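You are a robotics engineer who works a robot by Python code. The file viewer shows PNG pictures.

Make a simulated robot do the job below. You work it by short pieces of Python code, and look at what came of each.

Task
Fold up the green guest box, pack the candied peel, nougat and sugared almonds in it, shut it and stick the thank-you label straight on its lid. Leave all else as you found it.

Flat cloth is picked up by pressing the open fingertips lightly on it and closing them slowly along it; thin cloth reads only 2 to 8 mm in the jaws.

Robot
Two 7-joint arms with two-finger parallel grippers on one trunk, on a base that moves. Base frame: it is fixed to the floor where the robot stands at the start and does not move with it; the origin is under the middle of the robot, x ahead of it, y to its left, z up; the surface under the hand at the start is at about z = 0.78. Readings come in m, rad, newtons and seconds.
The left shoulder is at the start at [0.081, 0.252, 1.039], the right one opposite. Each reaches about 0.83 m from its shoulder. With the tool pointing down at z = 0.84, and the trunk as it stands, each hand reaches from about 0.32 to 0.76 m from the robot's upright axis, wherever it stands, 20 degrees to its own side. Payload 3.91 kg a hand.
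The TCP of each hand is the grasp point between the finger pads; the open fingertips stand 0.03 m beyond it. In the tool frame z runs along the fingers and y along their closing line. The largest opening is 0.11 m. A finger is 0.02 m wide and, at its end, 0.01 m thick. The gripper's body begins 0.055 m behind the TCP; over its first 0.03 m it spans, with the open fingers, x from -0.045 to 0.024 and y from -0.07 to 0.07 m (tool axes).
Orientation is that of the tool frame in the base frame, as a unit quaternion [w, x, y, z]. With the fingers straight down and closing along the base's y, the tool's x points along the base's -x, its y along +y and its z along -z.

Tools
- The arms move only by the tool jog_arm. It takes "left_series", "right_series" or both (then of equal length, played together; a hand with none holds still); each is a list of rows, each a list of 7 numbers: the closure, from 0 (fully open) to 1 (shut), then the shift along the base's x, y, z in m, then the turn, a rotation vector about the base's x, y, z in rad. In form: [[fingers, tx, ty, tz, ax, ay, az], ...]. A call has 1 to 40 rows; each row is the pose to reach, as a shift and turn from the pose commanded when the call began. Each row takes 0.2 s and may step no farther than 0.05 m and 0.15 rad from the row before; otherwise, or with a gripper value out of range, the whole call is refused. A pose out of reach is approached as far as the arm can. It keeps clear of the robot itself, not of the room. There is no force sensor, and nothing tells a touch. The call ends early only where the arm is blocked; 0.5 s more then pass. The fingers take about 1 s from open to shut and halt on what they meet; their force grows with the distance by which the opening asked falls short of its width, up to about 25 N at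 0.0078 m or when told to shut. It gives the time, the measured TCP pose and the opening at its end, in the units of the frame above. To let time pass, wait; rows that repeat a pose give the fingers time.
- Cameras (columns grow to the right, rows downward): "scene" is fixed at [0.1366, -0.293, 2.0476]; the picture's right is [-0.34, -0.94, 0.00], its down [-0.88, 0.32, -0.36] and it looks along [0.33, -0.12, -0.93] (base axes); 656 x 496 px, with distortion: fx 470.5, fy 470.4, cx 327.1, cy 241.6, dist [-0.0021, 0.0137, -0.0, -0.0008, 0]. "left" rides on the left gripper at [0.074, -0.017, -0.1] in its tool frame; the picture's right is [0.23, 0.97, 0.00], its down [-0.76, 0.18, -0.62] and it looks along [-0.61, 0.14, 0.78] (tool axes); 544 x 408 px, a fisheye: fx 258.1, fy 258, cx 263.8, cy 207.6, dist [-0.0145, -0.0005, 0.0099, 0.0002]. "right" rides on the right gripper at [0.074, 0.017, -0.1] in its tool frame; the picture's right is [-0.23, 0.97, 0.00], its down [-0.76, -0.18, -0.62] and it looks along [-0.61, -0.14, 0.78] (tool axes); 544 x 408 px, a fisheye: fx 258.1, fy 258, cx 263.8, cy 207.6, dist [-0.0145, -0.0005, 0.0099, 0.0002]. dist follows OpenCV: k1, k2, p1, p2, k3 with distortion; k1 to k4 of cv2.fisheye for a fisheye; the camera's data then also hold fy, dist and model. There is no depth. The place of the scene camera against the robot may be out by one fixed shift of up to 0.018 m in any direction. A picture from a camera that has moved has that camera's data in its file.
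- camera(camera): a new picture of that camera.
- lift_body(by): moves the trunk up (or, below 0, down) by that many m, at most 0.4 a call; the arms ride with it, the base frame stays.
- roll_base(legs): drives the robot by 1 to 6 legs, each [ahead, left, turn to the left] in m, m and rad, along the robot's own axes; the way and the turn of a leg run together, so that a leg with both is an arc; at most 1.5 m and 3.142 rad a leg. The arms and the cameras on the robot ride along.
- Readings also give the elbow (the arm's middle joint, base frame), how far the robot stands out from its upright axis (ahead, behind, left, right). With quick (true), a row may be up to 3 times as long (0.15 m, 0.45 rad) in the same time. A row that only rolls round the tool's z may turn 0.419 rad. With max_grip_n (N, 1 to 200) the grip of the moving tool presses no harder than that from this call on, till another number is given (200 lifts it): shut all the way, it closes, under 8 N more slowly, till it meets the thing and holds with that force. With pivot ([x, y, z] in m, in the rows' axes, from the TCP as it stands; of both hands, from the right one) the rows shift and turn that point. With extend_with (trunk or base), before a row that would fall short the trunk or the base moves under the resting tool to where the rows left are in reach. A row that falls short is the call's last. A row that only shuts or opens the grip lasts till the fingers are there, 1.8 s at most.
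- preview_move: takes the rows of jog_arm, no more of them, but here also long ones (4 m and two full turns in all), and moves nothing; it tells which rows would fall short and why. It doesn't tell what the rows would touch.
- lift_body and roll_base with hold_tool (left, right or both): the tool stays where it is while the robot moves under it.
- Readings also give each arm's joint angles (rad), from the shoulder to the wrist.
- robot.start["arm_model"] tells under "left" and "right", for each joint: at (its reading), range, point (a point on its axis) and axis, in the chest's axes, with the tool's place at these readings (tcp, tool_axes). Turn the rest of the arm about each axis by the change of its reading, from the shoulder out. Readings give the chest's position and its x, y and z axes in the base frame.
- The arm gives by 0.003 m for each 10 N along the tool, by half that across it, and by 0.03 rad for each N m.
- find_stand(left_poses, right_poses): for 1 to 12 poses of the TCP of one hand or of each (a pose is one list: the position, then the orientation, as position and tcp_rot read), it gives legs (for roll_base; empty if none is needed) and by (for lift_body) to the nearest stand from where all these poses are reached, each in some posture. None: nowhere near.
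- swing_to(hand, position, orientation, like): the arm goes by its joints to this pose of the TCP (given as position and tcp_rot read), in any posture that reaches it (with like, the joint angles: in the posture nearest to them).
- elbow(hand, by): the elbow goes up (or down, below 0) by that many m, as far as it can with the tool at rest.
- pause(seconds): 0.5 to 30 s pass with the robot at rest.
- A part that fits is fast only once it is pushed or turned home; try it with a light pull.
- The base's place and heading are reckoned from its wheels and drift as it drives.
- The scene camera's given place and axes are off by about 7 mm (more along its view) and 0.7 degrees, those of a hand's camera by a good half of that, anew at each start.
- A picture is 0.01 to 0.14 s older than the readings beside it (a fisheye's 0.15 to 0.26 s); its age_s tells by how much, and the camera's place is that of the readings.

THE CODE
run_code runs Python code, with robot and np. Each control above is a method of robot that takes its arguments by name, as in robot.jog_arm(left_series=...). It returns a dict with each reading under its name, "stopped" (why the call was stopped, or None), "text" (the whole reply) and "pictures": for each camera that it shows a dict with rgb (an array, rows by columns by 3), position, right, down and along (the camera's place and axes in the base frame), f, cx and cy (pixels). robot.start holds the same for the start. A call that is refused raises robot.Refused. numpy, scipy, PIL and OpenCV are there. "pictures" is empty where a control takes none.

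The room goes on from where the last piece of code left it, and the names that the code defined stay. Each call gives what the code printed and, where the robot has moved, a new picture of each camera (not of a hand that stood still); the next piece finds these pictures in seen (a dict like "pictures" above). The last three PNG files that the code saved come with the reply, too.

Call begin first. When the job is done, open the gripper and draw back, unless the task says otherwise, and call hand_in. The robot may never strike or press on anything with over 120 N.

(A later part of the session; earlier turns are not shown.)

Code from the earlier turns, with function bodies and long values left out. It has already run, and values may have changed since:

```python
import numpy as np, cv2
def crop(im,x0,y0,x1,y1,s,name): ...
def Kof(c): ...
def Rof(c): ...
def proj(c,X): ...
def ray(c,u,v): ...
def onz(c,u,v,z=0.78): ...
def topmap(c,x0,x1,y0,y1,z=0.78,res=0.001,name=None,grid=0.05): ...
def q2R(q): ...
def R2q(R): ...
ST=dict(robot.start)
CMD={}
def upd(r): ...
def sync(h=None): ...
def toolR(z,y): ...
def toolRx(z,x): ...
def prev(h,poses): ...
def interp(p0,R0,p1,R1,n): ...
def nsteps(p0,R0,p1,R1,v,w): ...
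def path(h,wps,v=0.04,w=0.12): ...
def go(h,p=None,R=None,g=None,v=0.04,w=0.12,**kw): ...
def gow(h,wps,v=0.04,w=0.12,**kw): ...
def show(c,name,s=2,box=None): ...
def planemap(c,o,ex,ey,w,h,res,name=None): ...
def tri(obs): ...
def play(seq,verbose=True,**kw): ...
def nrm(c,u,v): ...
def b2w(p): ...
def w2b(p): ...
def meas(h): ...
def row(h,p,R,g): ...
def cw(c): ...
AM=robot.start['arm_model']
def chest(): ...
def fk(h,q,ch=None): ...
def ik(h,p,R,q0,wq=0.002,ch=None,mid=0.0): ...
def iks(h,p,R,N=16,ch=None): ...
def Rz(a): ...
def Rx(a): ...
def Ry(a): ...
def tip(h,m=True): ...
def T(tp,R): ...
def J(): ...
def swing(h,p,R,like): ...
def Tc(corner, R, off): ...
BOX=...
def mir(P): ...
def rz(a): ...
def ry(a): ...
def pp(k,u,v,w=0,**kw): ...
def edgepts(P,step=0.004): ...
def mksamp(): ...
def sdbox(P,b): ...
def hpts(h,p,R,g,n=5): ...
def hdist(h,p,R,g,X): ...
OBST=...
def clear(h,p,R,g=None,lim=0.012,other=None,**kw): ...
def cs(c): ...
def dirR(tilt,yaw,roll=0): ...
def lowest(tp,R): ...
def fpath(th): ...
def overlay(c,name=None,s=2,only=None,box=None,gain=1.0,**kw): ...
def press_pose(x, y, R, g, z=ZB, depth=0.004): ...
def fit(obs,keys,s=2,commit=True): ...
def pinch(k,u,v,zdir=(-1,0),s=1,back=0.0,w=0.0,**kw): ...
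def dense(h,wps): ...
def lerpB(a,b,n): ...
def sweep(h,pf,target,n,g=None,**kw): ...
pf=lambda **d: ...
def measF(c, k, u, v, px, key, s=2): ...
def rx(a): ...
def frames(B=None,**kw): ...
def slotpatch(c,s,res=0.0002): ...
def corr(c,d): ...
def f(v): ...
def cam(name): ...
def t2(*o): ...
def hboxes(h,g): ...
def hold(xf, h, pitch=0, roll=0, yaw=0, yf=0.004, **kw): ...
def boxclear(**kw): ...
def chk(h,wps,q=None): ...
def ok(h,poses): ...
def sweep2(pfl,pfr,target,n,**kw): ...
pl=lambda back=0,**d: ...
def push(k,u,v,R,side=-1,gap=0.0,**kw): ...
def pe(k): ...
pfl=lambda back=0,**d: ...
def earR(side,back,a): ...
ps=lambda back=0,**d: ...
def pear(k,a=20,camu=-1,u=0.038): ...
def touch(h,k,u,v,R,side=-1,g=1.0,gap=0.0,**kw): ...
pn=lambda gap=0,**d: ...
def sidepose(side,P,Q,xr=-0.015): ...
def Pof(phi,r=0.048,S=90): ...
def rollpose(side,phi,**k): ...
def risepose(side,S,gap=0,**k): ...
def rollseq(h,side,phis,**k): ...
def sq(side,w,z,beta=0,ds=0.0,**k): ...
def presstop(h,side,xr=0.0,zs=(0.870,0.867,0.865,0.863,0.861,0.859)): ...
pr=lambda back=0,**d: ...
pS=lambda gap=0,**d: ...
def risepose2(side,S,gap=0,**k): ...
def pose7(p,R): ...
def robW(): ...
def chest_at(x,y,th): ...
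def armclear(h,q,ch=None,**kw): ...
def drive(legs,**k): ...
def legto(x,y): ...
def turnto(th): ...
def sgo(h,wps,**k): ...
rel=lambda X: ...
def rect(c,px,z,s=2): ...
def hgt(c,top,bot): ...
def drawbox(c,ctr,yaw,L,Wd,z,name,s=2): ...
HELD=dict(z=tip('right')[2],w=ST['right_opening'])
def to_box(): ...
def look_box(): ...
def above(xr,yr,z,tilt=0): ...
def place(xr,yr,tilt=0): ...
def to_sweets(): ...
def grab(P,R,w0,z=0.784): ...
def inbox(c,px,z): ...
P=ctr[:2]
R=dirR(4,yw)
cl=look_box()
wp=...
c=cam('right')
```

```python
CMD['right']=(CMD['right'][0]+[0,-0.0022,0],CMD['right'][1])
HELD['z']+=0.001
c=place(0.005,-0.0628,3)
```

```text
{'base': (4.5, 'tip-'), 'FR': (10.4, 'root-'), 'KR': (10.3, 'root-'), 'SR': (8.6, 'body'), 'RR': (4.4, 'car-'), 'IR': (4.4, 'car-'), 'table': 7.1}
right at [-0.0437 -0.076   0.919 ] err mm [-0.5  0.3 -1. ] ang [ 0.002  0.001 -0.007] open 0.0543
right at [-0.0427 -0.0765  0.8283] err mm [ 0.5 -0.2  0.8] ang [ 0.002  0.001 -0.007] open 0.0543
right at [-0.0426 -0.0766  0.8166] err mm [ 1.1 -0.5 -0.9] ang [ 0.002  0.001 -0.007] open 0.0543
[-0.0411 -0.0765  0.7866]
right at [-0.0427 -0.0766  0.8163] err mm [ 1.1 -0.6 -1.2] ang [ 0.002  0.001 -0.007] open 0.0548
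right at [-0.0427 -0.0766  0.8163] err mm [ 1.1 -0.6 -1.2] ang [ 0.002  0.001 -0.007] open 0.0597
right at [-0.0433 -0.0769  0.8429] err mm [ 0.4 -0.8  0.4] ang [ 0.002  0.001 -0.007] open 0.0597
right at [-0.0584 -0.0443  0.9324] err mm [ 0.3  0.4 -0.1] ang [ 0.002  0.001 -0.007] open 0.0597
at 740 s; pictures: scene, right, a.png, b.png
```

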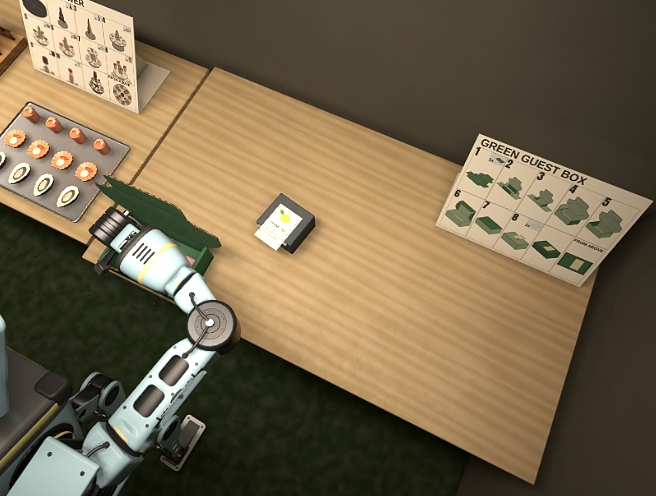

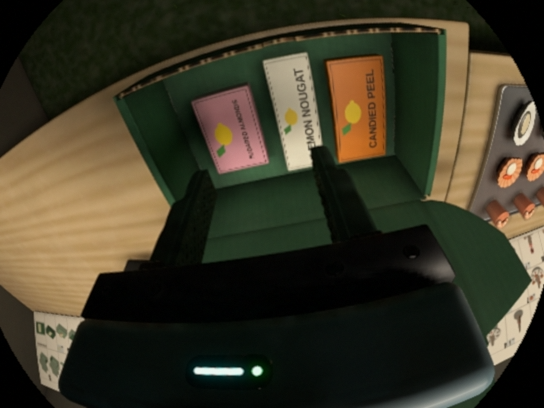

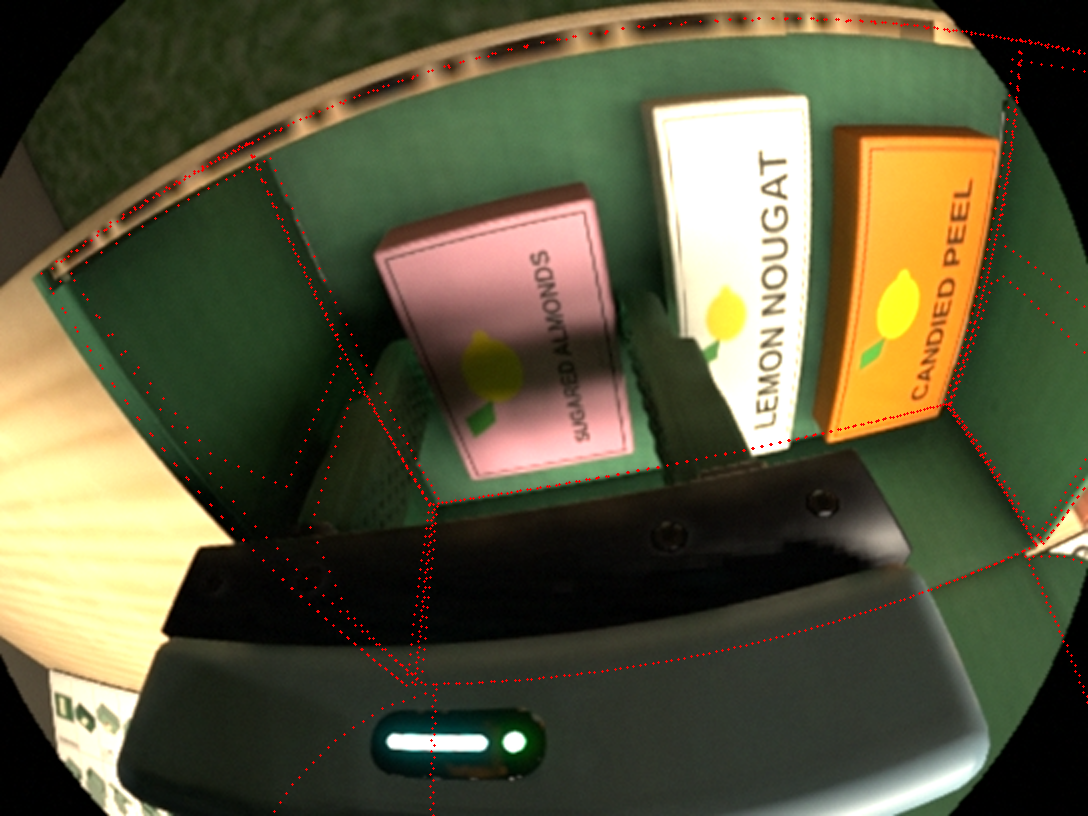

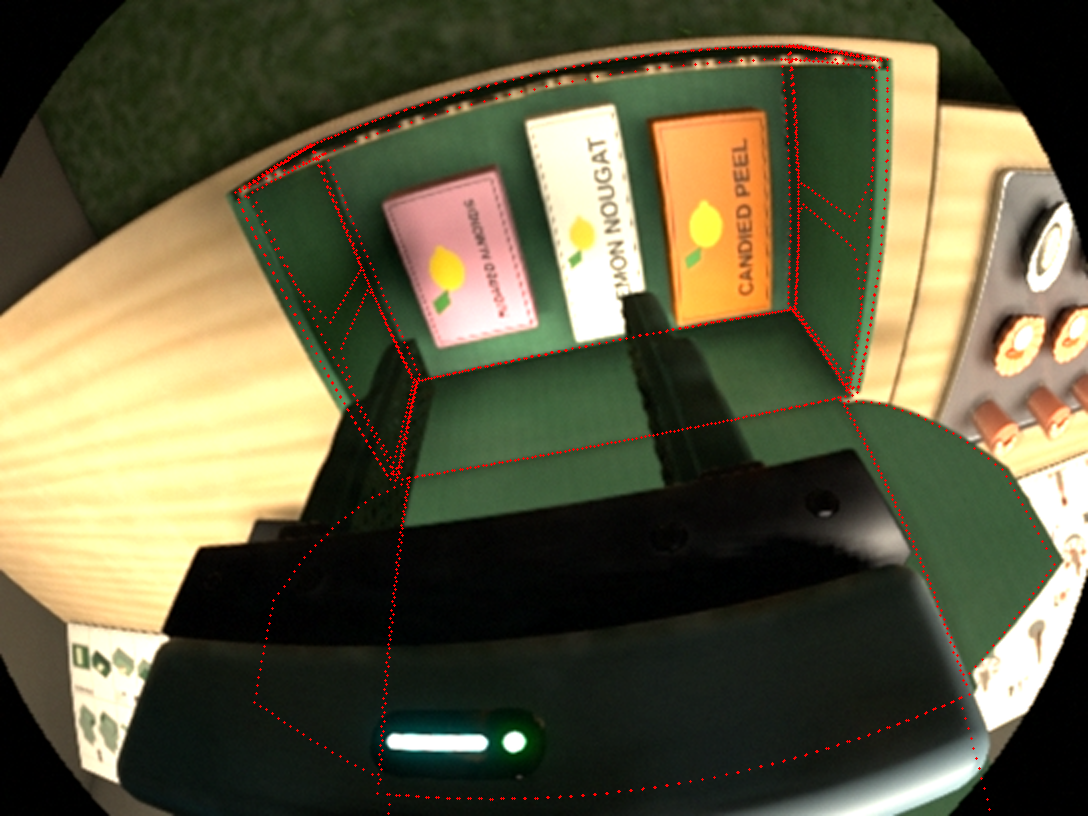

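```python
OBST['disp']=np.array([[0.095,0.265],[-0.35,-0.20],[0.78,0.857]])
def holdside(side,tilt=45,xr=-0.025,z=0.060,back=0.0,**kw):
    sg=1 if side=='L' else -1; B={**BOX,**kw}; R=Rz(B['yaw'])*dirR(tilt,0)
    tp=pp('base',xr,sg*0.1165,z,**kw); return T(tp,R)-back*R.apply([0,0,1]),R
def pdust(side,tau=50,u=0.042,v=0.09,back=0.0,**kw):
    k='D'+side; sg=1 if side=='L' else -1; t=np.radians(tau)
    for s in (1,-1):
        p,R=pinch(k,u,-sg*v,zdir=(-np.sin(t),sg*np.cos(t)),s=s,back=back,**kw)
        if R.apply([1,0,0])[2]<0: return p,R     # camera on the low, outer side
B2=dict(x=-0.012,K=89,lid=-3)
hs=holdside('R',50,**B2); print('holder',clear('right',*hs,1-0.009/0.11,**B2)); qh=chk('right',[hs])
for tau in (40,50,60):
    print('tau',tau); q=np.array(ST['left_joint angles'])
    for D in (0,30,60,90,115,130,142):
        p,R=pdust('L',tau,DL=D,**B2); q,e,a,pts=ik('left',p,R,q)
        cl_=clear('left',p,R,0.975,lim=0.02,other=(*hs,0.92),DL=D,**B2); cl_.pop('DL',None)
        print(D,np.round(q,2),round(e,3),round(a,2),'elb',np.round(pts[3],2),'wr',np.round(pts[5],2),cl_)
```

```text
holder {'F': (7.0, 'root+'), 'FR': (2.3, 'tip-'), 'SR': (-0.2, 'tip-'), 'RR': (-0.2, 'tip+'), 'IR': (-0.2, 'tip+')}
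[ 1.78  0.58 -1.81  2.19  0.29 -1.53  1.76] 0.0 0.0 elb [-0.2  -0.43  1.05] wr [-0.2  -0.13  0.98]
tau 40
0 [ 1.75  0.6  -1.04  1.18  1.84 -1.49 -1.01] 0.0 0.0 elb [-0.2   0.4   1.06] wr [0.08 0.28 1.12] {}
30 [ 1.65  0.78 -1.02  1.68  1.52 -1.22 -0.24] 0.0 0.0 elb [-0.24  0.45  1.05] wr [-0.01  0.26  1.12] {}
60 [ 1.61  0.74 -1.02  1.96  1.03 -1.35  0.57] 0.0 0.0 elb [-0.23  0.43  1.03] wr [-0.07  0.19  1.13] {}
90 [ 1.64  0.51 -1.09  1.97  0.72 -1.74  1.17] 0.0 0.0 elb [-0.19  0.37  1.03] wr [-0.1   0.1   1.13] {}
115 [ 1.76  0.31 -1.23  1.77  0.67 -1.98  1.58] 0.0 0.0 elb [-0.16  0.3   1.05] wr [-0.08  0.02  1.13] {}
130 [ 1.94  0.21 -1.44  1.58  0.87 -1.98  1.89] 0.0 0.0 elb [-0.15  0.27  1.1 ] wr [-0.06 -0.02  1.13] {'lid': (17.9, 'tip-')}
142 [ 2.02  0.11 -1.55  1.38  1.   -1.98  2.05] 0.0 0.0 elb [-0.15  0.24  1.12] wr [-0.03 -0.05  1.13] {'lid': (11.0, 'tip-'), 'tuck': (2.5, 'body')}
tau 50
0 [ 1.66  0.62 -0.96  1.17  1.94 -1.44 -1.09] 0.0 0.0 elb [-0.21  0.4   1.04] wr [0.08 0.31 1.09] {}
30 [ 1.51  0.83 -0.92  1.74  1.55 -1.06 -0.3 ] 0.0 0.0 elb [-0.26  0.46  1.02] wr [-0.02  0.28  1.1 ] {}
60 [ 1.4   0.75 -0.86  2.06  0.86 -1.26  0.56] 0.0 0.0 elb [-0.26  0.44  0.99] wr [-0.1  0.2  1.1] {}
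90 [ 1.45  0.48 -0.98  2.07  0.41 -1.76  1.08] 0.0 0.0 elb [-0.22  0.36  0.97] wr [-0.13  0.1   1.11] {}
115 [ 1.78  0.32 -1.35  1.84  0.53 -1.98  1.65] 0.0 0.0 elb [-0.16  0.31  1.05] wr [-0.11  0.01  1.1 ] {}
130 [ 2.    0.19 -1.6   1.62  0.81 -1.98  1.98] 0.0 0.0 elb [-0.15  0.26  1.12] wr [-0.08 -0.04  1.1 ] {'lid': (18.9, 'tip-')}
142 [ 2.08  0.06 -1.72  1.4   0.99 -1.98  2.13] 0.0 0.0 elb [-0.15  0.22  1.14] wr [-0.05 -0.07  1.1 ] {'lid': (12.0, 'tip-'), 'tuck': (10.4, 'body')}
tau 60
0 [ 1.57  0.62 -0.86  1.14  2.04 -1.41 -1.18] 0.0 0.0 elb [-0.22  0.41  1.02] wr [0.08 0.33 1.06] {}
30 [ 1.36  0.86 -0.82  1.77  1.6  -0.9  -0.41] 0.0 0.0 elb [-0.29  0.47  1.  ] wr [-0.04  0.3   1.07] {}
60 [ 1.15  0.7  -0.65  2.13  0.68 -1.17  0.48] 0.0 0.0 elb [-0.29  0.43  0.94] wr [-0.12  0.21  1.07] {}
90 [ 1.2   0.39 -0.82  2.14  0.06 -1.7   0.9 ] 0.0 0.0 elb [-0.25  0.33  0.91] wr [-0.15  0.1   1.08] {}
115 [ 1.2   0.04 -0.82  1.89 -0.42 -1.98  0.95] 0.0 0.0 elb [-0.24  0.22  0.89] wr [-0.13 -0.    1.07] {}
130 [ 1.15 -0.22 -0.68  1.64 -0.79 -1.98  0.93] 0.0 0.0 elb [-0.26  0.14  0.9 ] wr [-0.1  -0.05  1.07] {'lid': (19.9, 'tip-'), 'right': (22.9, 'bump')}
142 [ 1.2  -0.37 -0.57  1.39 -0.99 -1.98  1.03] 0.0 0.0 elb [-0.26  0.09  0.92] wr [-0.06 -0.09  1.07] {'lid': (12.7, 'tip-'), 'tuck': (17.7, 'body'), 'right': (23.6, 'bump')}
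at 740 s; pictures: none, as the robot has not moved
```

```python
cp,cR=chest()
def margin(h,q):
    lo,hi=np.array(AM[h]['range']).T; return round(float(np.minimum(q-lo,hi-q).min()),2)
for dz,dx in ((0,0),(0.06,0),(0.1,0),(0.1,-0.05)):
    ch=(cp+[dx,0,dz],cR); print('dz',dz,dx)
    for h,side in (('left','L'),('right','R')):
        q=np.array([1.7,0.6,-1.2,1.2,1.8,-1.5,-1.0])
        for D in (0,30,60,90,115,130,142):
            p,R=pdust(side,48,**{'D'+side:D},**B2); q,e,a,pts=ik(h,p,R,q,ch=ch,mid=0.004)
            if D in(0,90,115,142): print(' ',h,D,np.round(q,2),round(e,3),round(a,2),'elb',np.round(pts[3],2),margin(h,q))
```

```text
dz 0 0
  left 0 [ 1.7   0.63 -1.02  1.17  1.95 -1.43 -1.08] 0.0 0.0 elb [-0.21  0.4   1.05] 0.58
  left 90 [ 1.8   0.6  -1.36  2.05  0.67 -1.59  1.36] 0.0 0.0 elb [-0.19  0.39  1.07] 0.42
  left 115 [ 2.1   0.34 -1.7   1.83  0.88 -1.75  1.9 ] 0.0 0.0 elb [-0.16  0.31  1.15] 0.25
  left 142 [ 2.26  0.03 -1.94  1.4   1.26 -1.79  2.21] 0.0 0.0 elb [-0.15  0.21  1.19] 0.22
  right 0 [ 1.72  0.57 -1.03  1.13  1.94 -1.43 -1.09] 0.0 0.0 elb [-0.2  -0.43  1.05] 0.58
  right 90 [ 1.81  0.54 -1.37  2.02  0.67 -1.58  1.36] 0.0 0.0 elb [-0.19 -0.42  1.07] 0.42
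  right 115 [ 2.1   0.28 -1.7   1.79  0.88 -1.74  1.89] 0.0 0.0 elb [-0.16 -0.34  1.15] 0.26
  right 142 [ 2.25 -0.03 -1.93  1.34  1.24 -1.79  2.18] 0.0 0.0 elb [-0.16 -0.24  1.19] 0.22
dz 0.06 0
  left 0 [ 1.6   0.61 -1.01  1.12  1.91 -1.38 -1.17] 0.0 0.0 elb [-0.21  0.4   1.08] 0.63
  left 90 [ 1.51  0.56 -1.21  2.02  0.44 -1.59  1.25] 0.0 0.0 elb [-0.22  0.38  1.05] 0.42
  left 115 [ 1.85  0.34 -1.59  1.8   0.64 -1.8   1.83] 0.0 0.0 elb [-0.16  0.31  1.13] 0.21
  left 142 [ 2.1   0.03 -1.91  1.36  1.11 -1.79  2.23] 0.0 0.0 elb [-0.15  0.21  1.2 ] 0.22
  right 0 [ 1.62  0.55 -1.03  1.09  1.9  -1.38 -1.18] 0.0 0.0 elb [-0.21 -0.43  1.08] 0.63
  right 90 [ 1.53  0.51 -1.23  1.99  0.44 -1.58  1.25] 0.0 0.0 elb [-0.21 -0.41  1.05] 0.42
  right 115 [ 1.85  0.29 -1.59  1.76  0.64 -1.79  1.82] 0.0 0.0 elb [-0.16 -0.34  1.13] 0.22
  right 142 [ 2.08 -0.03 -1.89  1.3   1.09 -1.79  2.2 ] 0.0 0.0 elb [-0.15 -0.24  1.19] 0.21
dz 0.1 0
  left 0 [ 1.54  0.58 -1.01  1.07  1.89 -1.35 -1.25] 0.0 0.0 elb [-0.21  0.39  1.1 ] 0.66
  left 90 [ 1.3   0.5  -1.07  1.98  0.28 -1.56  1.12] 0.0 0.0 elb [-0.25  0.37  1.03] 0.44
  left 115 [ 1.57  0.32 -1.38  1.76  0.36 -1.85  1.65] 0.0 0.0 elb [-0.19  0.31  1.09] 0.16
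  left 142 [ 1.96  0.03 -1.84  1.32  0.96 -1.81  2.21] 0.0 0.0 elb [-0.15  0.21  1.19] 0.19
  right 0 [ 1.56  0.52 -1.02  1.03  1.88 -1.35 -1.25] 0.0 0.0 elb [-0.21 -0.42  1.11] 0.65
  right 90 [ 1.32  0.46 -1.09  1.95  0.28 -1.56  1.12] 0.0 0.0 elb [-0.24 -0.4   1.04] 0.45
  right 115 [ 1.58  0.27 -1.39  1.72  0.36 -1.83  1.64] 0.0 0.0 elb [-0.19 -0.33  1.09] 0.17
  right 142 [ 1.94 -0.02 -1.82  1.26  0.93 -1.82  2.17] 0.0 0.0 elb [-0.15 -0.24  1.19] 0.19
dz 0.1 -0.05
  left 0 [ 1.67  0.36 -0.99  0.59  1.86 -1.46 -1.46] 0.0 0.0 elb [-0.23  0.32  1.13] 0.55
  left 90 [ 1.34  0.45 -1.02  1.8   0.31 -1.47  1.03] 0.0 0.0 elb [-0.28  0.35  1.04] 0.54
  left 115 [ 1.53  0.25 -1.25  1.56  0.28 -1.75  1.49] 0.0 0.0 elb [-0.24  0.28  1.08] 0.26
  left 142 [ 1.84 -0.03 -1.65  1.05  0.73 -1.79  1.97] 0.0 0.0 elb [-0.21  0.19  1.16] 0.22
  right 0 [ 1.7   0.28 -1.    0.5   1.85 -1.47 -1.49] 0.0 0.0 elb [-0.22 -0.34  1.14] 0.46
  right 90 [ 1.36  0.4  -1.04  1.76  0.3  -1.46  1.03] 0.0 0.0 elb [-0.28 -0.38  1.04] 0.54
  right 115 [ 1.54  0.2  -1.27  1.52  0.28 -1.73  1.49] 0.0 0.0 elb [-0.24 -0.31  1.08] 0.27
  right 142 [ 1.82 -0.09 -1.62  0.97  0.68 -1.78  1.93] 0.0 0.0 elb [-0.21 -0.21  1.16] 0.23
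at 740 s; pictures: none, as the robot has not moved
```

```python
g_open=1-0.03/0.11
p,R=holdside('R',45,xr=-0.022,z=0.058)
wp=[([-0.09,-0.10,0.93],dirR(20,0),g_open),(p+[-0.01,0,0.06],R),(p+[-0.005,0,0.03],R)]
for a,b,c_ in path('right',wp+[(p,R)]):
    r=clear('right',a,b,g_open,lim=0.006)
    if r: print(np.round(a,3),r)
sgo('right',wp,v=0.03)
c=cam('right'); overlay(c,'a.png',s=2,gain=1.5); print(ST['right_joint angles'])
```

```text
right at [-0.094  -0.13    0.8896] err mm [ 0.5  0.3 -1. ] ang [ 0.003  0.001 -0.001] open 0.0298
[1.913, 0.574, -1.847, 2.318, 0.487, -1.588, 1.84]
at 742 s; pictures: scene, right, a.png
```

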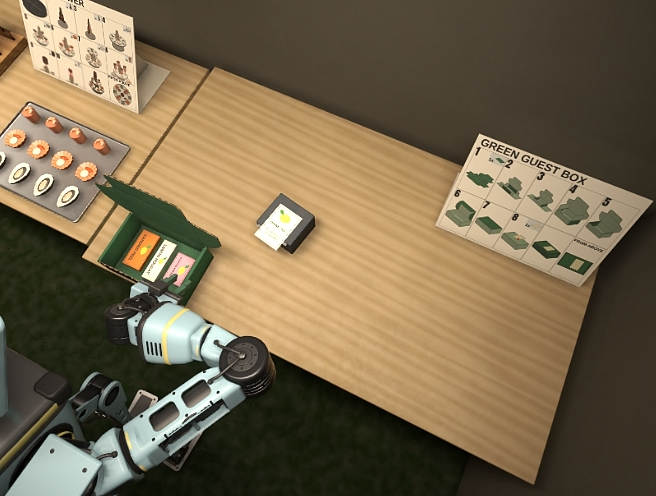

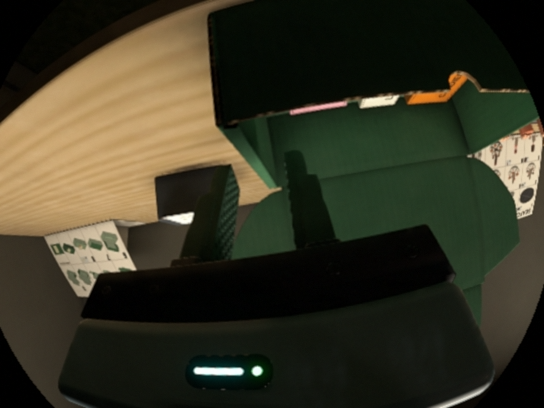

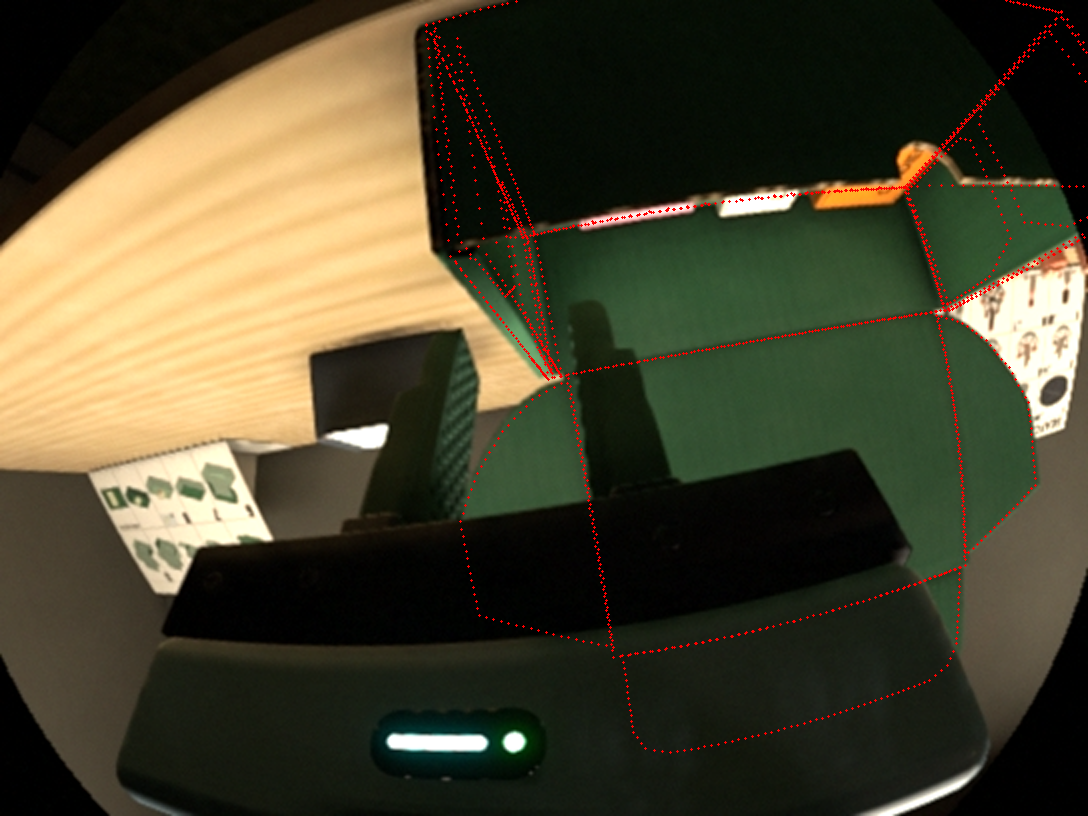

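```python
sgo('right',[(p+[0,-0.0008,0],R)],v=0.012)
play({'right':[(*CMD['right'],1-0.012/0.11)]*2}); play({'right':[(*CMD['right'],1.0)]*2})
go('right',CMD['right'][0]+[0.035,0,0],v=0.008); BOX['x']+=0.035
# left camera looks at the lid from the left
wp=[([-0.10,0.36,1.0],dirR(20,-60),1-0.03/0.11),([0.0,0.26,0.99],dirR(45,-85))]
for a,b,c_ in path('left',wp):
    r=clear('left',a,b,c_,lim=0.03)
    if r: print(np.round(a,3),r)
sgo('left',wp,v=0.04)
cl=cam('left'); overlay(cl,'l.png',s=2); c=cam('right'); overlay(c,'a.png',s=2,gain=1.5)
```

```text
right at [-0.0876 -0.1317  0.8593] err mm [ 1.9 -0.6 -1.3] ang [ 0.003  0.001 -0.001] open 0.0298
right at [-0.0899 -0.1317  0.8598] err mm [-0.4 -0.6 -0.8] ang [ 0.003  0.001 -0.001] open 0.0118
right at [-0.0898 -0.1317  0.8597] err mm [-0.3 -0.6 -0.9] ang [ 0.003  0.001 -0.001] open 0.009
right at [-0.0552 -0.1317  0.8606] err mm [-0.7 -0.6 -0. ] ang [ 0.002  0.002 -0.   ] open 0.009
left at [-0.0013  0.2584  0.9897] err mm [-1.3 -1.6 -0.3] ang [-0.002 -0.001  0.003] open 0.0303
at 749 s; pictures: scene, right, left, l.png, a.png
```

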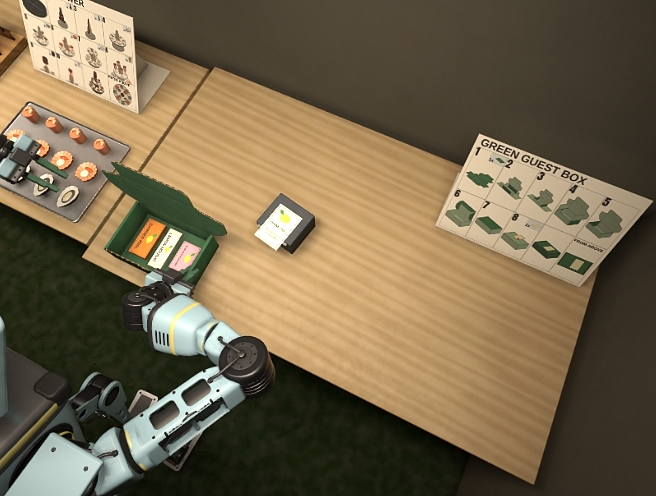

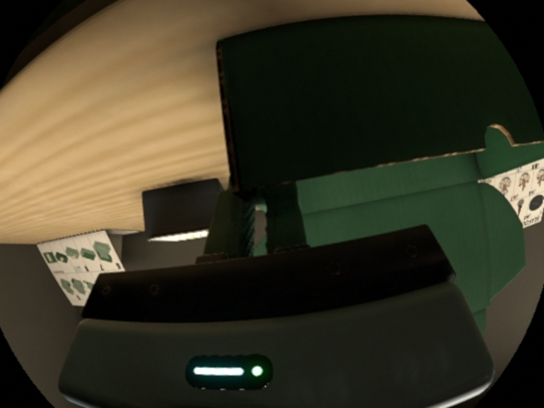

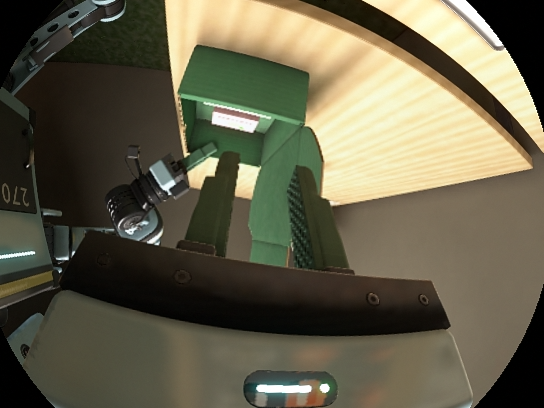

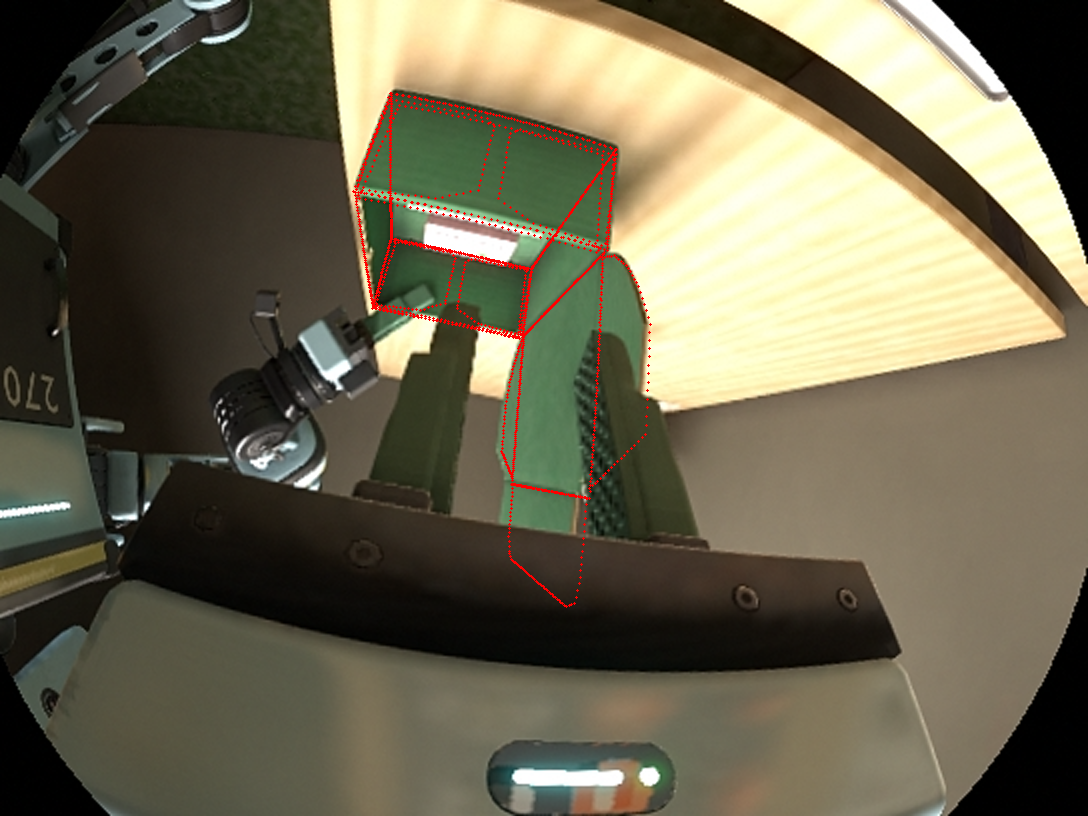

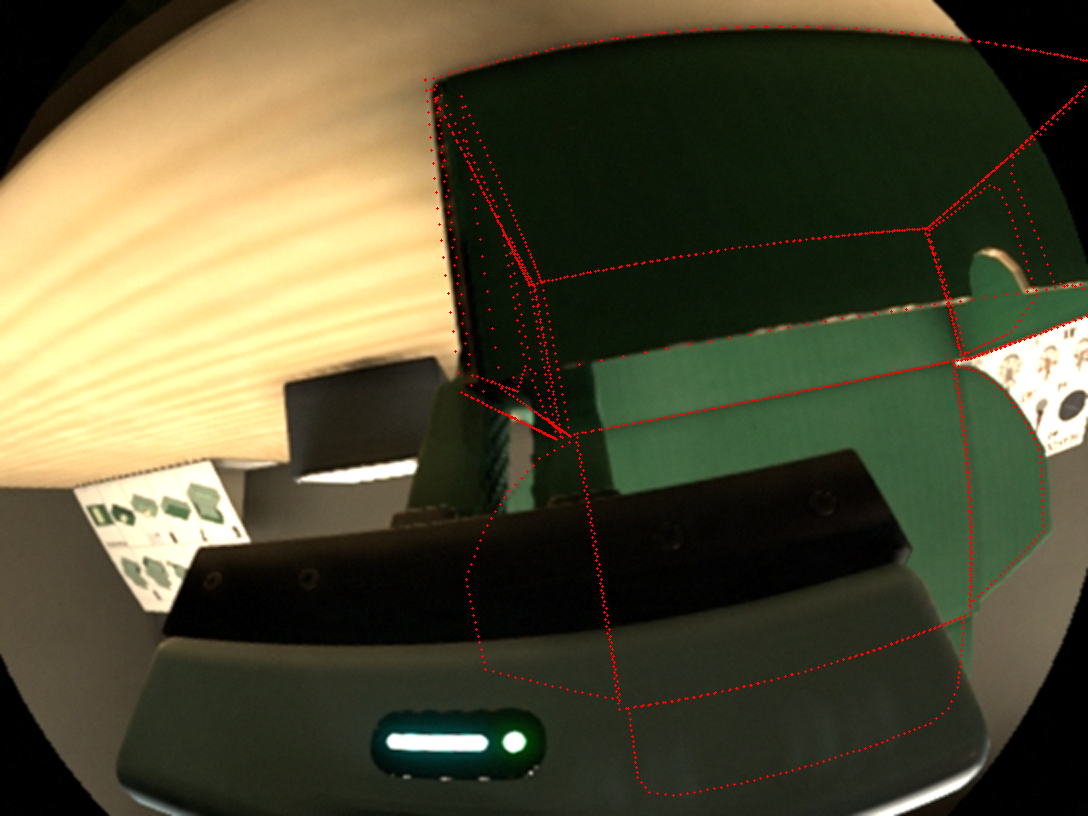

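```python
BOX['lid']=-2
TAU=48
seqp=[pdust('L',TAU,back=0.055),pdust('L',TAU)]+[pdust('L',TAU,DL=D) for D in (30,60,90,115,130,142)]
print(ok('left',seqp))
sgo('left',[pdust('L',TAU,back=0.055)],v=0.025)
cl=cam('left'); overlay(cl,'l.png',s=2)
```

```text
True
left at [0.0747 0.2014 1.0081] err mm [-2.3 -0.9  1.2] ang [-0.003 -0.001 -0.001] open 0.0303
at 750 s; pictures: scene, left, l.png
```

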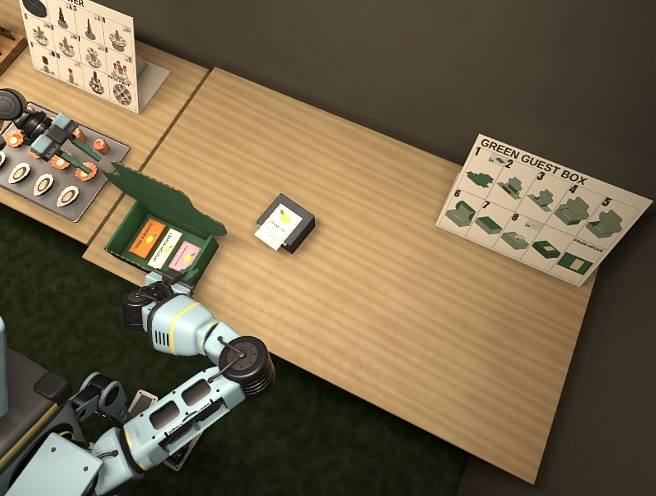

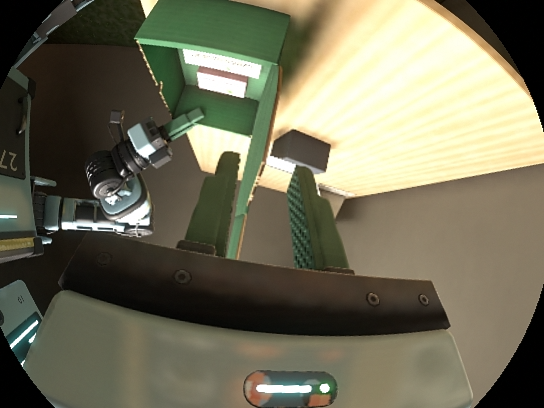

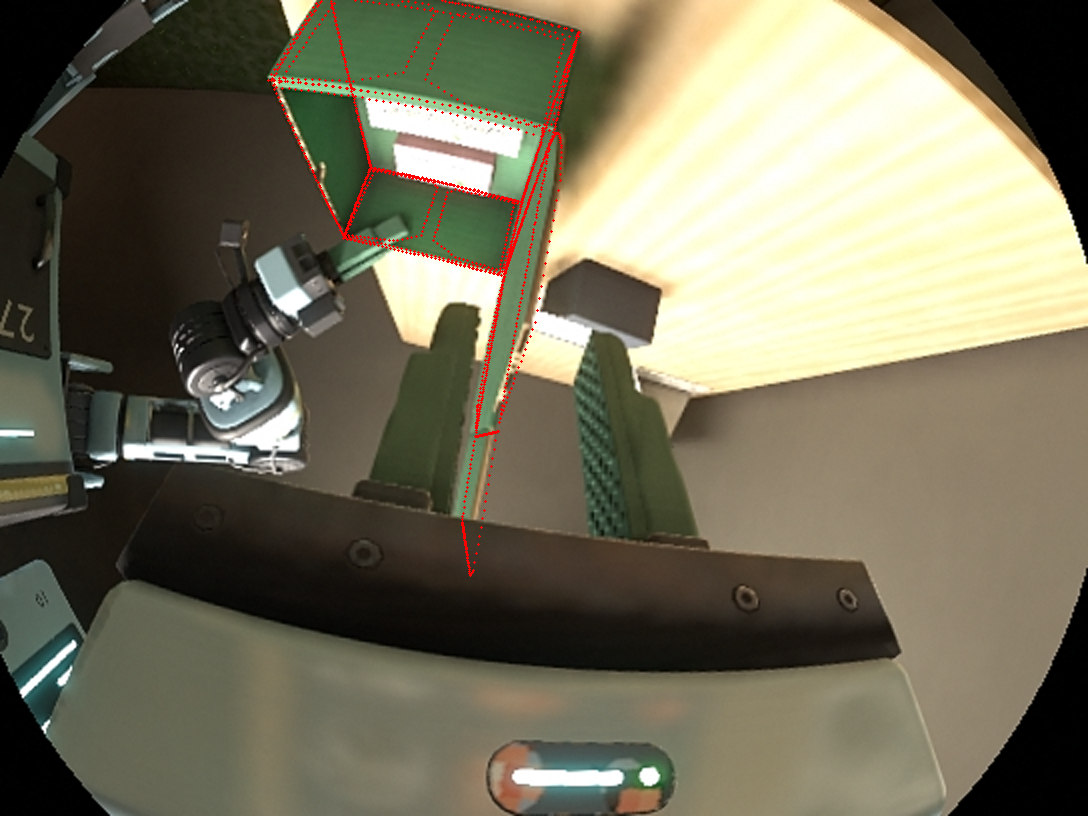

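```python
CMD['left']=(CMD['left'][0]+[-0.0018,-0.001,0],CMD['left'][1])
BOX.update(DL=2,lid=-1.5)
pfL=lambda **k:pdust('L',TAU,**k)
gow('left',[pfL()],v=0.02)
play({'left':[(*CMD['left'],1-0.008/0.11)]*2}); play({'left':[(*CMD['left'],1.0)]*2})
cl=cam('left'); overlay(cl,'l0.png',s=2)
sweep('left',pfL,dict(DL=90),18,v=0.012,w=0.09)
cl=cam('left'); overlay(cl,'l.png',s=2); c=cam('right'); overlay(c,'a.png',s=2,gain=1.5)
```

```text
left at [0.0714 0.1634 0.9709] err mm [-0.1  2.1  0.5] ang [ 0.002 -0.002  0.002] open 0.0303
left at [0.0714 0.1634 0.9709] err mm [-0.1  2.1  0.5] ang [ 0.002 -0.002  0.002] open 0.0086
left at [0.0716 0.1637 0.9709] err mm [0.1 2.4 0.5] ang [-0.    -0.003  0.003] open 0.0022
left at [0.0101 0.0974 0.9762] err mm [0.1 0.8 2.1] ang [-0.001  0.003 -0.003] open 0.0022
at 757 s; pictures: scene, left, l0.png, l.png, a.png
```

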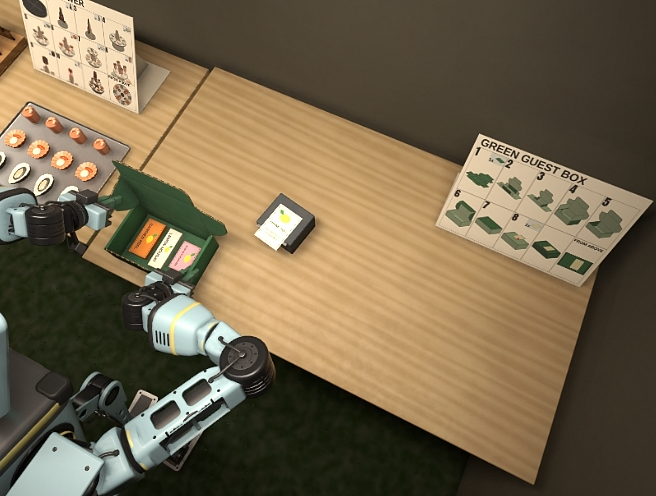

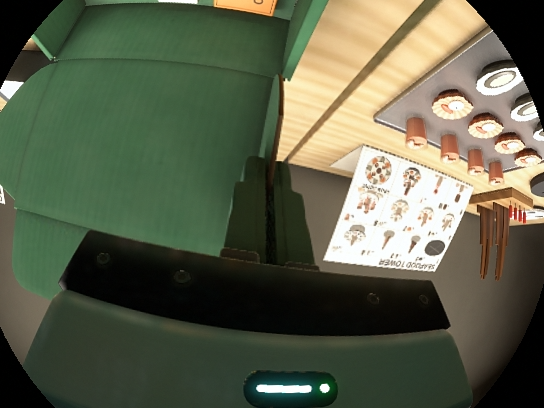

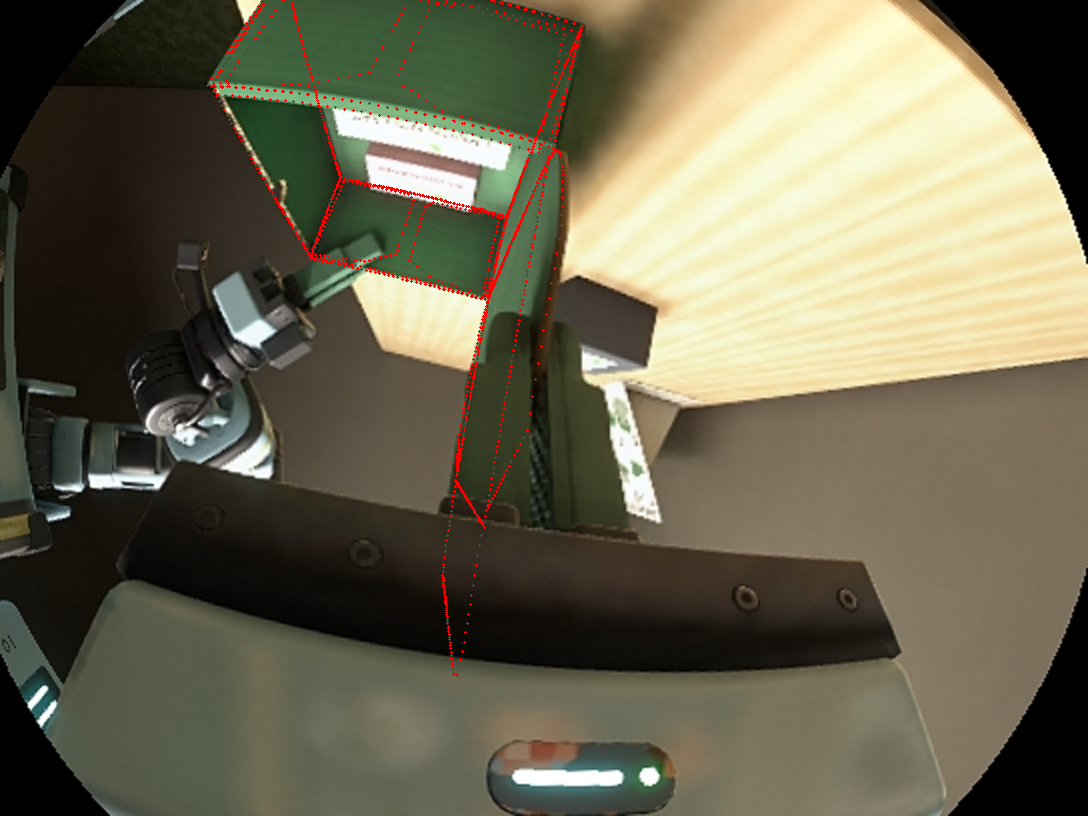

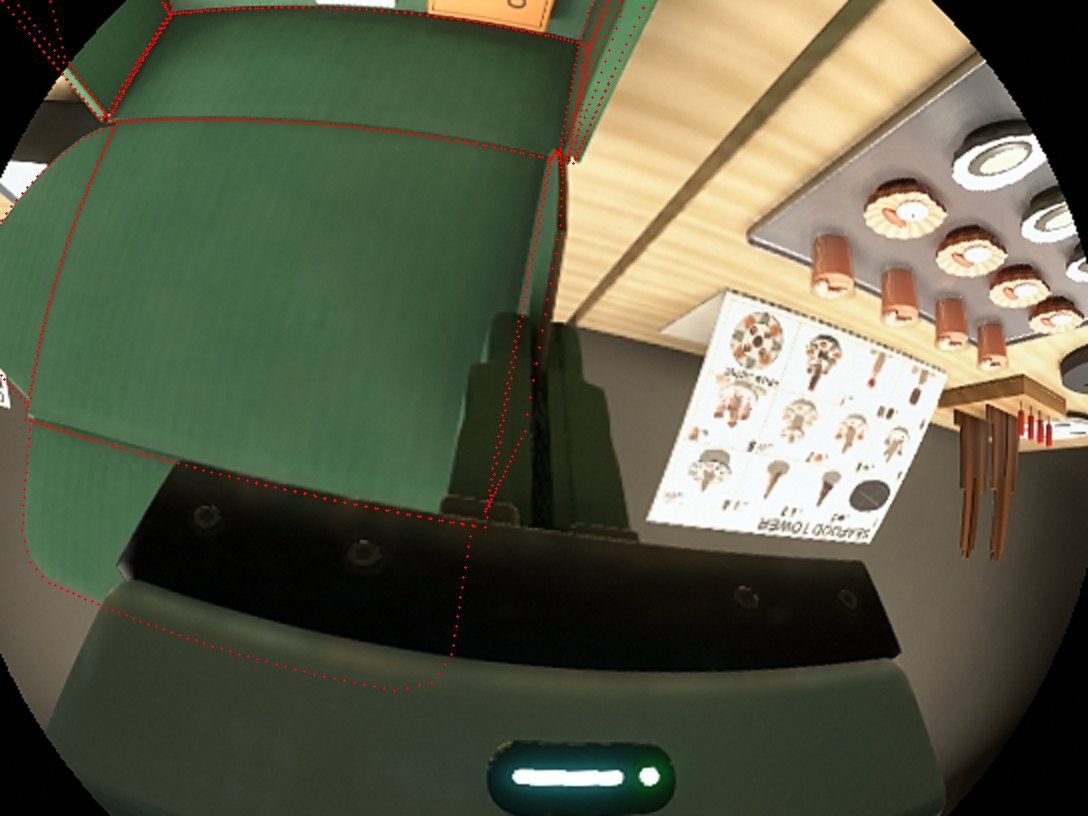

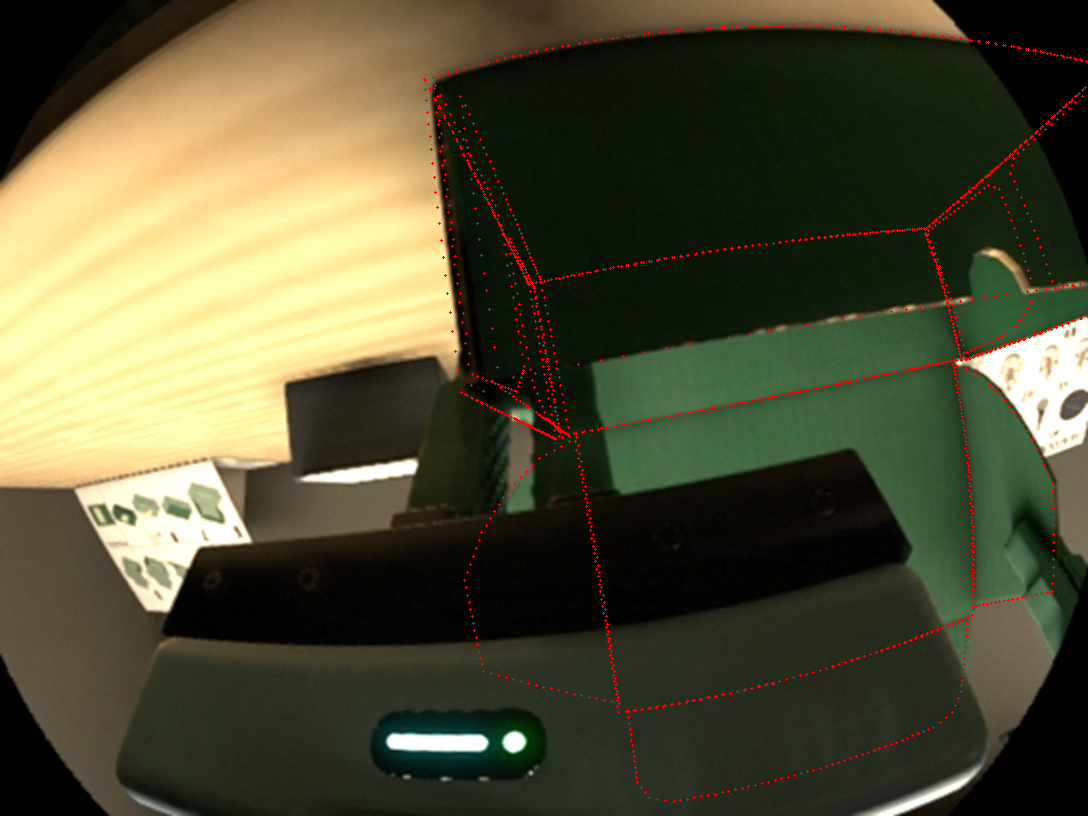

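```python
for D in (110,128,140): print(clear('left',*pfL(DL=D),lim=0.025,DL=D))
print(ok('left',[pfL(DL=D) for D in (100,110,120,128)]))
sweep('left',pfL,dict(DL=128),8,v=0.012,w=0.09); print(ST['left_joint angles'],b2w(ST['left_elbow']))
sweep('left',pfL,dict(DL=88),8,v=0.012,w=0.09)
play({'left':[(*CMD['left'],1-0.03/0.11)]*3})
cl=cam('left'); overlay(cl,'l.png',s=3,box=(150,30,400,280))
```

```text
{'DL': (-1.2, 'root+')}
{'lid': (20.5, 'tip-'), 'DL': (-1.2, 'tip-'), 'right': (41.0, 'bump')}
{'lid': (13.9, 'tip-'), 'DL': (-1.2, 'tip-'), 'tuck': (12.5, 'body'), 'right': (42.7, 'bump')}
True
left at [0.0242 0.0573 0.9737] err mm [0.4 0.2 0.4] ang [-0.002 -0.002 -0.003] open 0.0022
[1.997, 0.216, -1.581, 1.649, 0.822, -1.953, 1.958] [-0.1476  0.2726  1.1148]
left at [0.01   0.0985 0.9763] err mm [-0.  -0.4  2.2] ang [-0.001 -0.003  0.003] open 0.0022
left at [0.0099 0.0984 0.9763] err mm [-0.1 -0.5  2.2] ang [-0.001 -0.003  0.003] open 0.0304
at 763 s; pictures: scene, left, l.png
```

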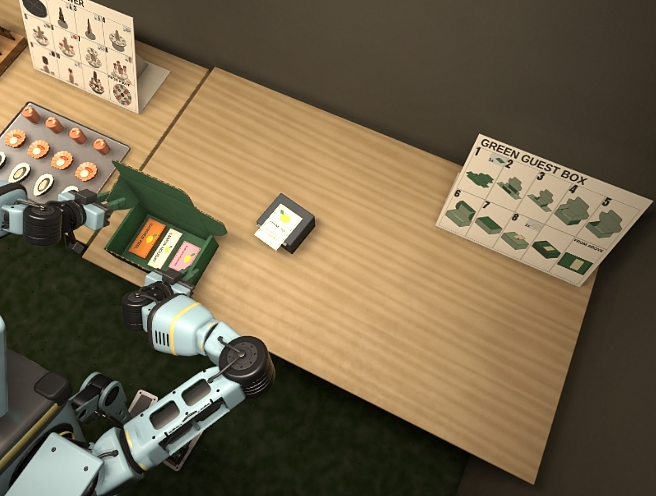

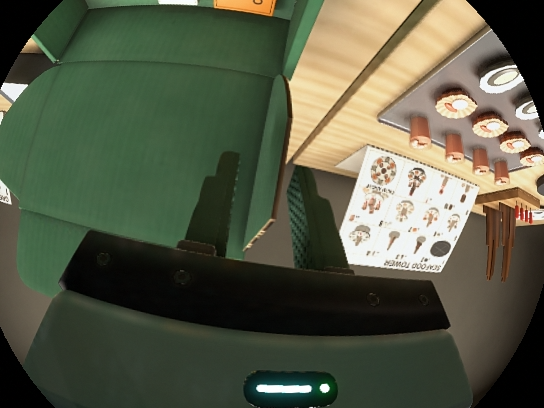

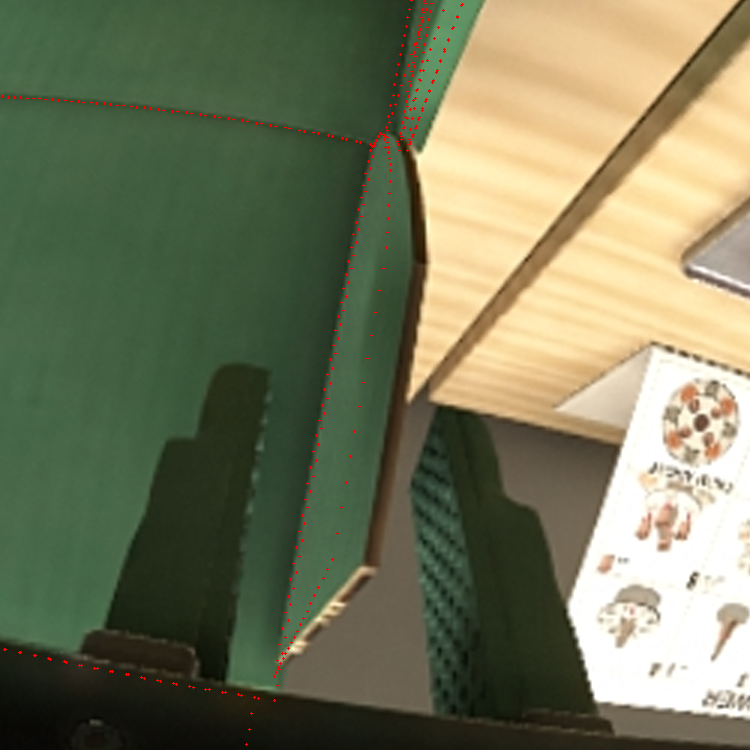

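```python
fit([(cl,'DL',(0.069,-0.118),(822,658)),(cl,'DL',(0.069,-0.065),(870,352)),(cl,'DL',(0.0,-0.146),(728,755)),(cl,'DL',(0.0,-0.002),(830,228))],['DL','lid','y'],s=3,commit=False)
print(BOX)
```

```text
{'DL': 83.6786, 'lid': -2.1239, 'y': -0.0123} res px [-0.5  0.9  0.5 -0.2  0.3  3.7 -1.9  4.2]
{'x': -0.012065273298710412, 'y': -0.013516238396210146, 'yaw': 0.3836101254581835, 'z': np.float64(0.7814), 'F': 90, 'K': 88, 'FL': 90, 'FR': 90, 'KL': 90, 'KR': 90, 'SL': 90, 'SR': 90, 'RL': 90, 'RR': 90, 'IL': 90, 'IR': 90, 'lid': -1.5, 'DL': 88, 'DR': 0, 'tuck': 0, 'pitch': 0, 'roll': 0}
at 763 s; pictures: none, as the robot has not moved
```

```python
sweep('left',pfL,dict(DL=84),1)
play({'left':[(*CMD['left'],1-0.008/0.11)]*2}); play({'left':[(*CMD['left'],1.0)]*2})
assert ok('left',[pfL(DL=D) for D in (100,110,120,130,137)])
sweep('left',pfL,dict(DL=137),11,v=0.012,w=0.09); print(ST['left_joint angles'],b2w(ST['left_elbow']))
sweep('left',pfL,dict(DL=94),9,v=0.012,w=0.09)
play({'left':[(*CMD['left'],1-0.03/0.11)]*3})
sweep('left',pfL,dict(DL=90),1)
cl=cam('left'); overlay(cl,'l.png',s=3,box=(150,30,400,280))
```

```text
left at [0.0115 0.1029 0.976 ] err mm [ 1.2 -0.5  1.9] ang [0.001 0.    0.005] open 0.0304
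left at [0.0115 0.1029 0.9757] err mm [ 1.2 -0.5  1.6] ang [ 0.002 -0.     0.003] open 0.0087
left at [0.0115 0.103  0.9758] err mm [ 1.2 -0.3  1.7] ang [-0.     0.001  0.002] open 0.0024
left at [0.0303 0.0499 0.9734] err mm [-0.4  0.2  0.5] ang [ 0.    -0.005 -0.003] open 0.0024
[2.182, 0.099, -1.841, 1.491, 1.108, -1.829, 2.161] [-0.1517  0.2334  1.1757]
left at [0.0106 0.093  0.9751] err mm [0.4 0.8 1. ] ang [-0.001 -0.004  0.003] open 0.0024
left at [0.0106 0.0928 0.9751] err mm [0.4 0.7 1. ] ang [ 0.001 -0.006  0.003] open 0.03
left at [0.0105 0.0971 0.9768] err mm [0.5 0.4 2.7] ang [0.    0.    0.003] open 0.03
at 772 s; pictures: scene, l.png
```

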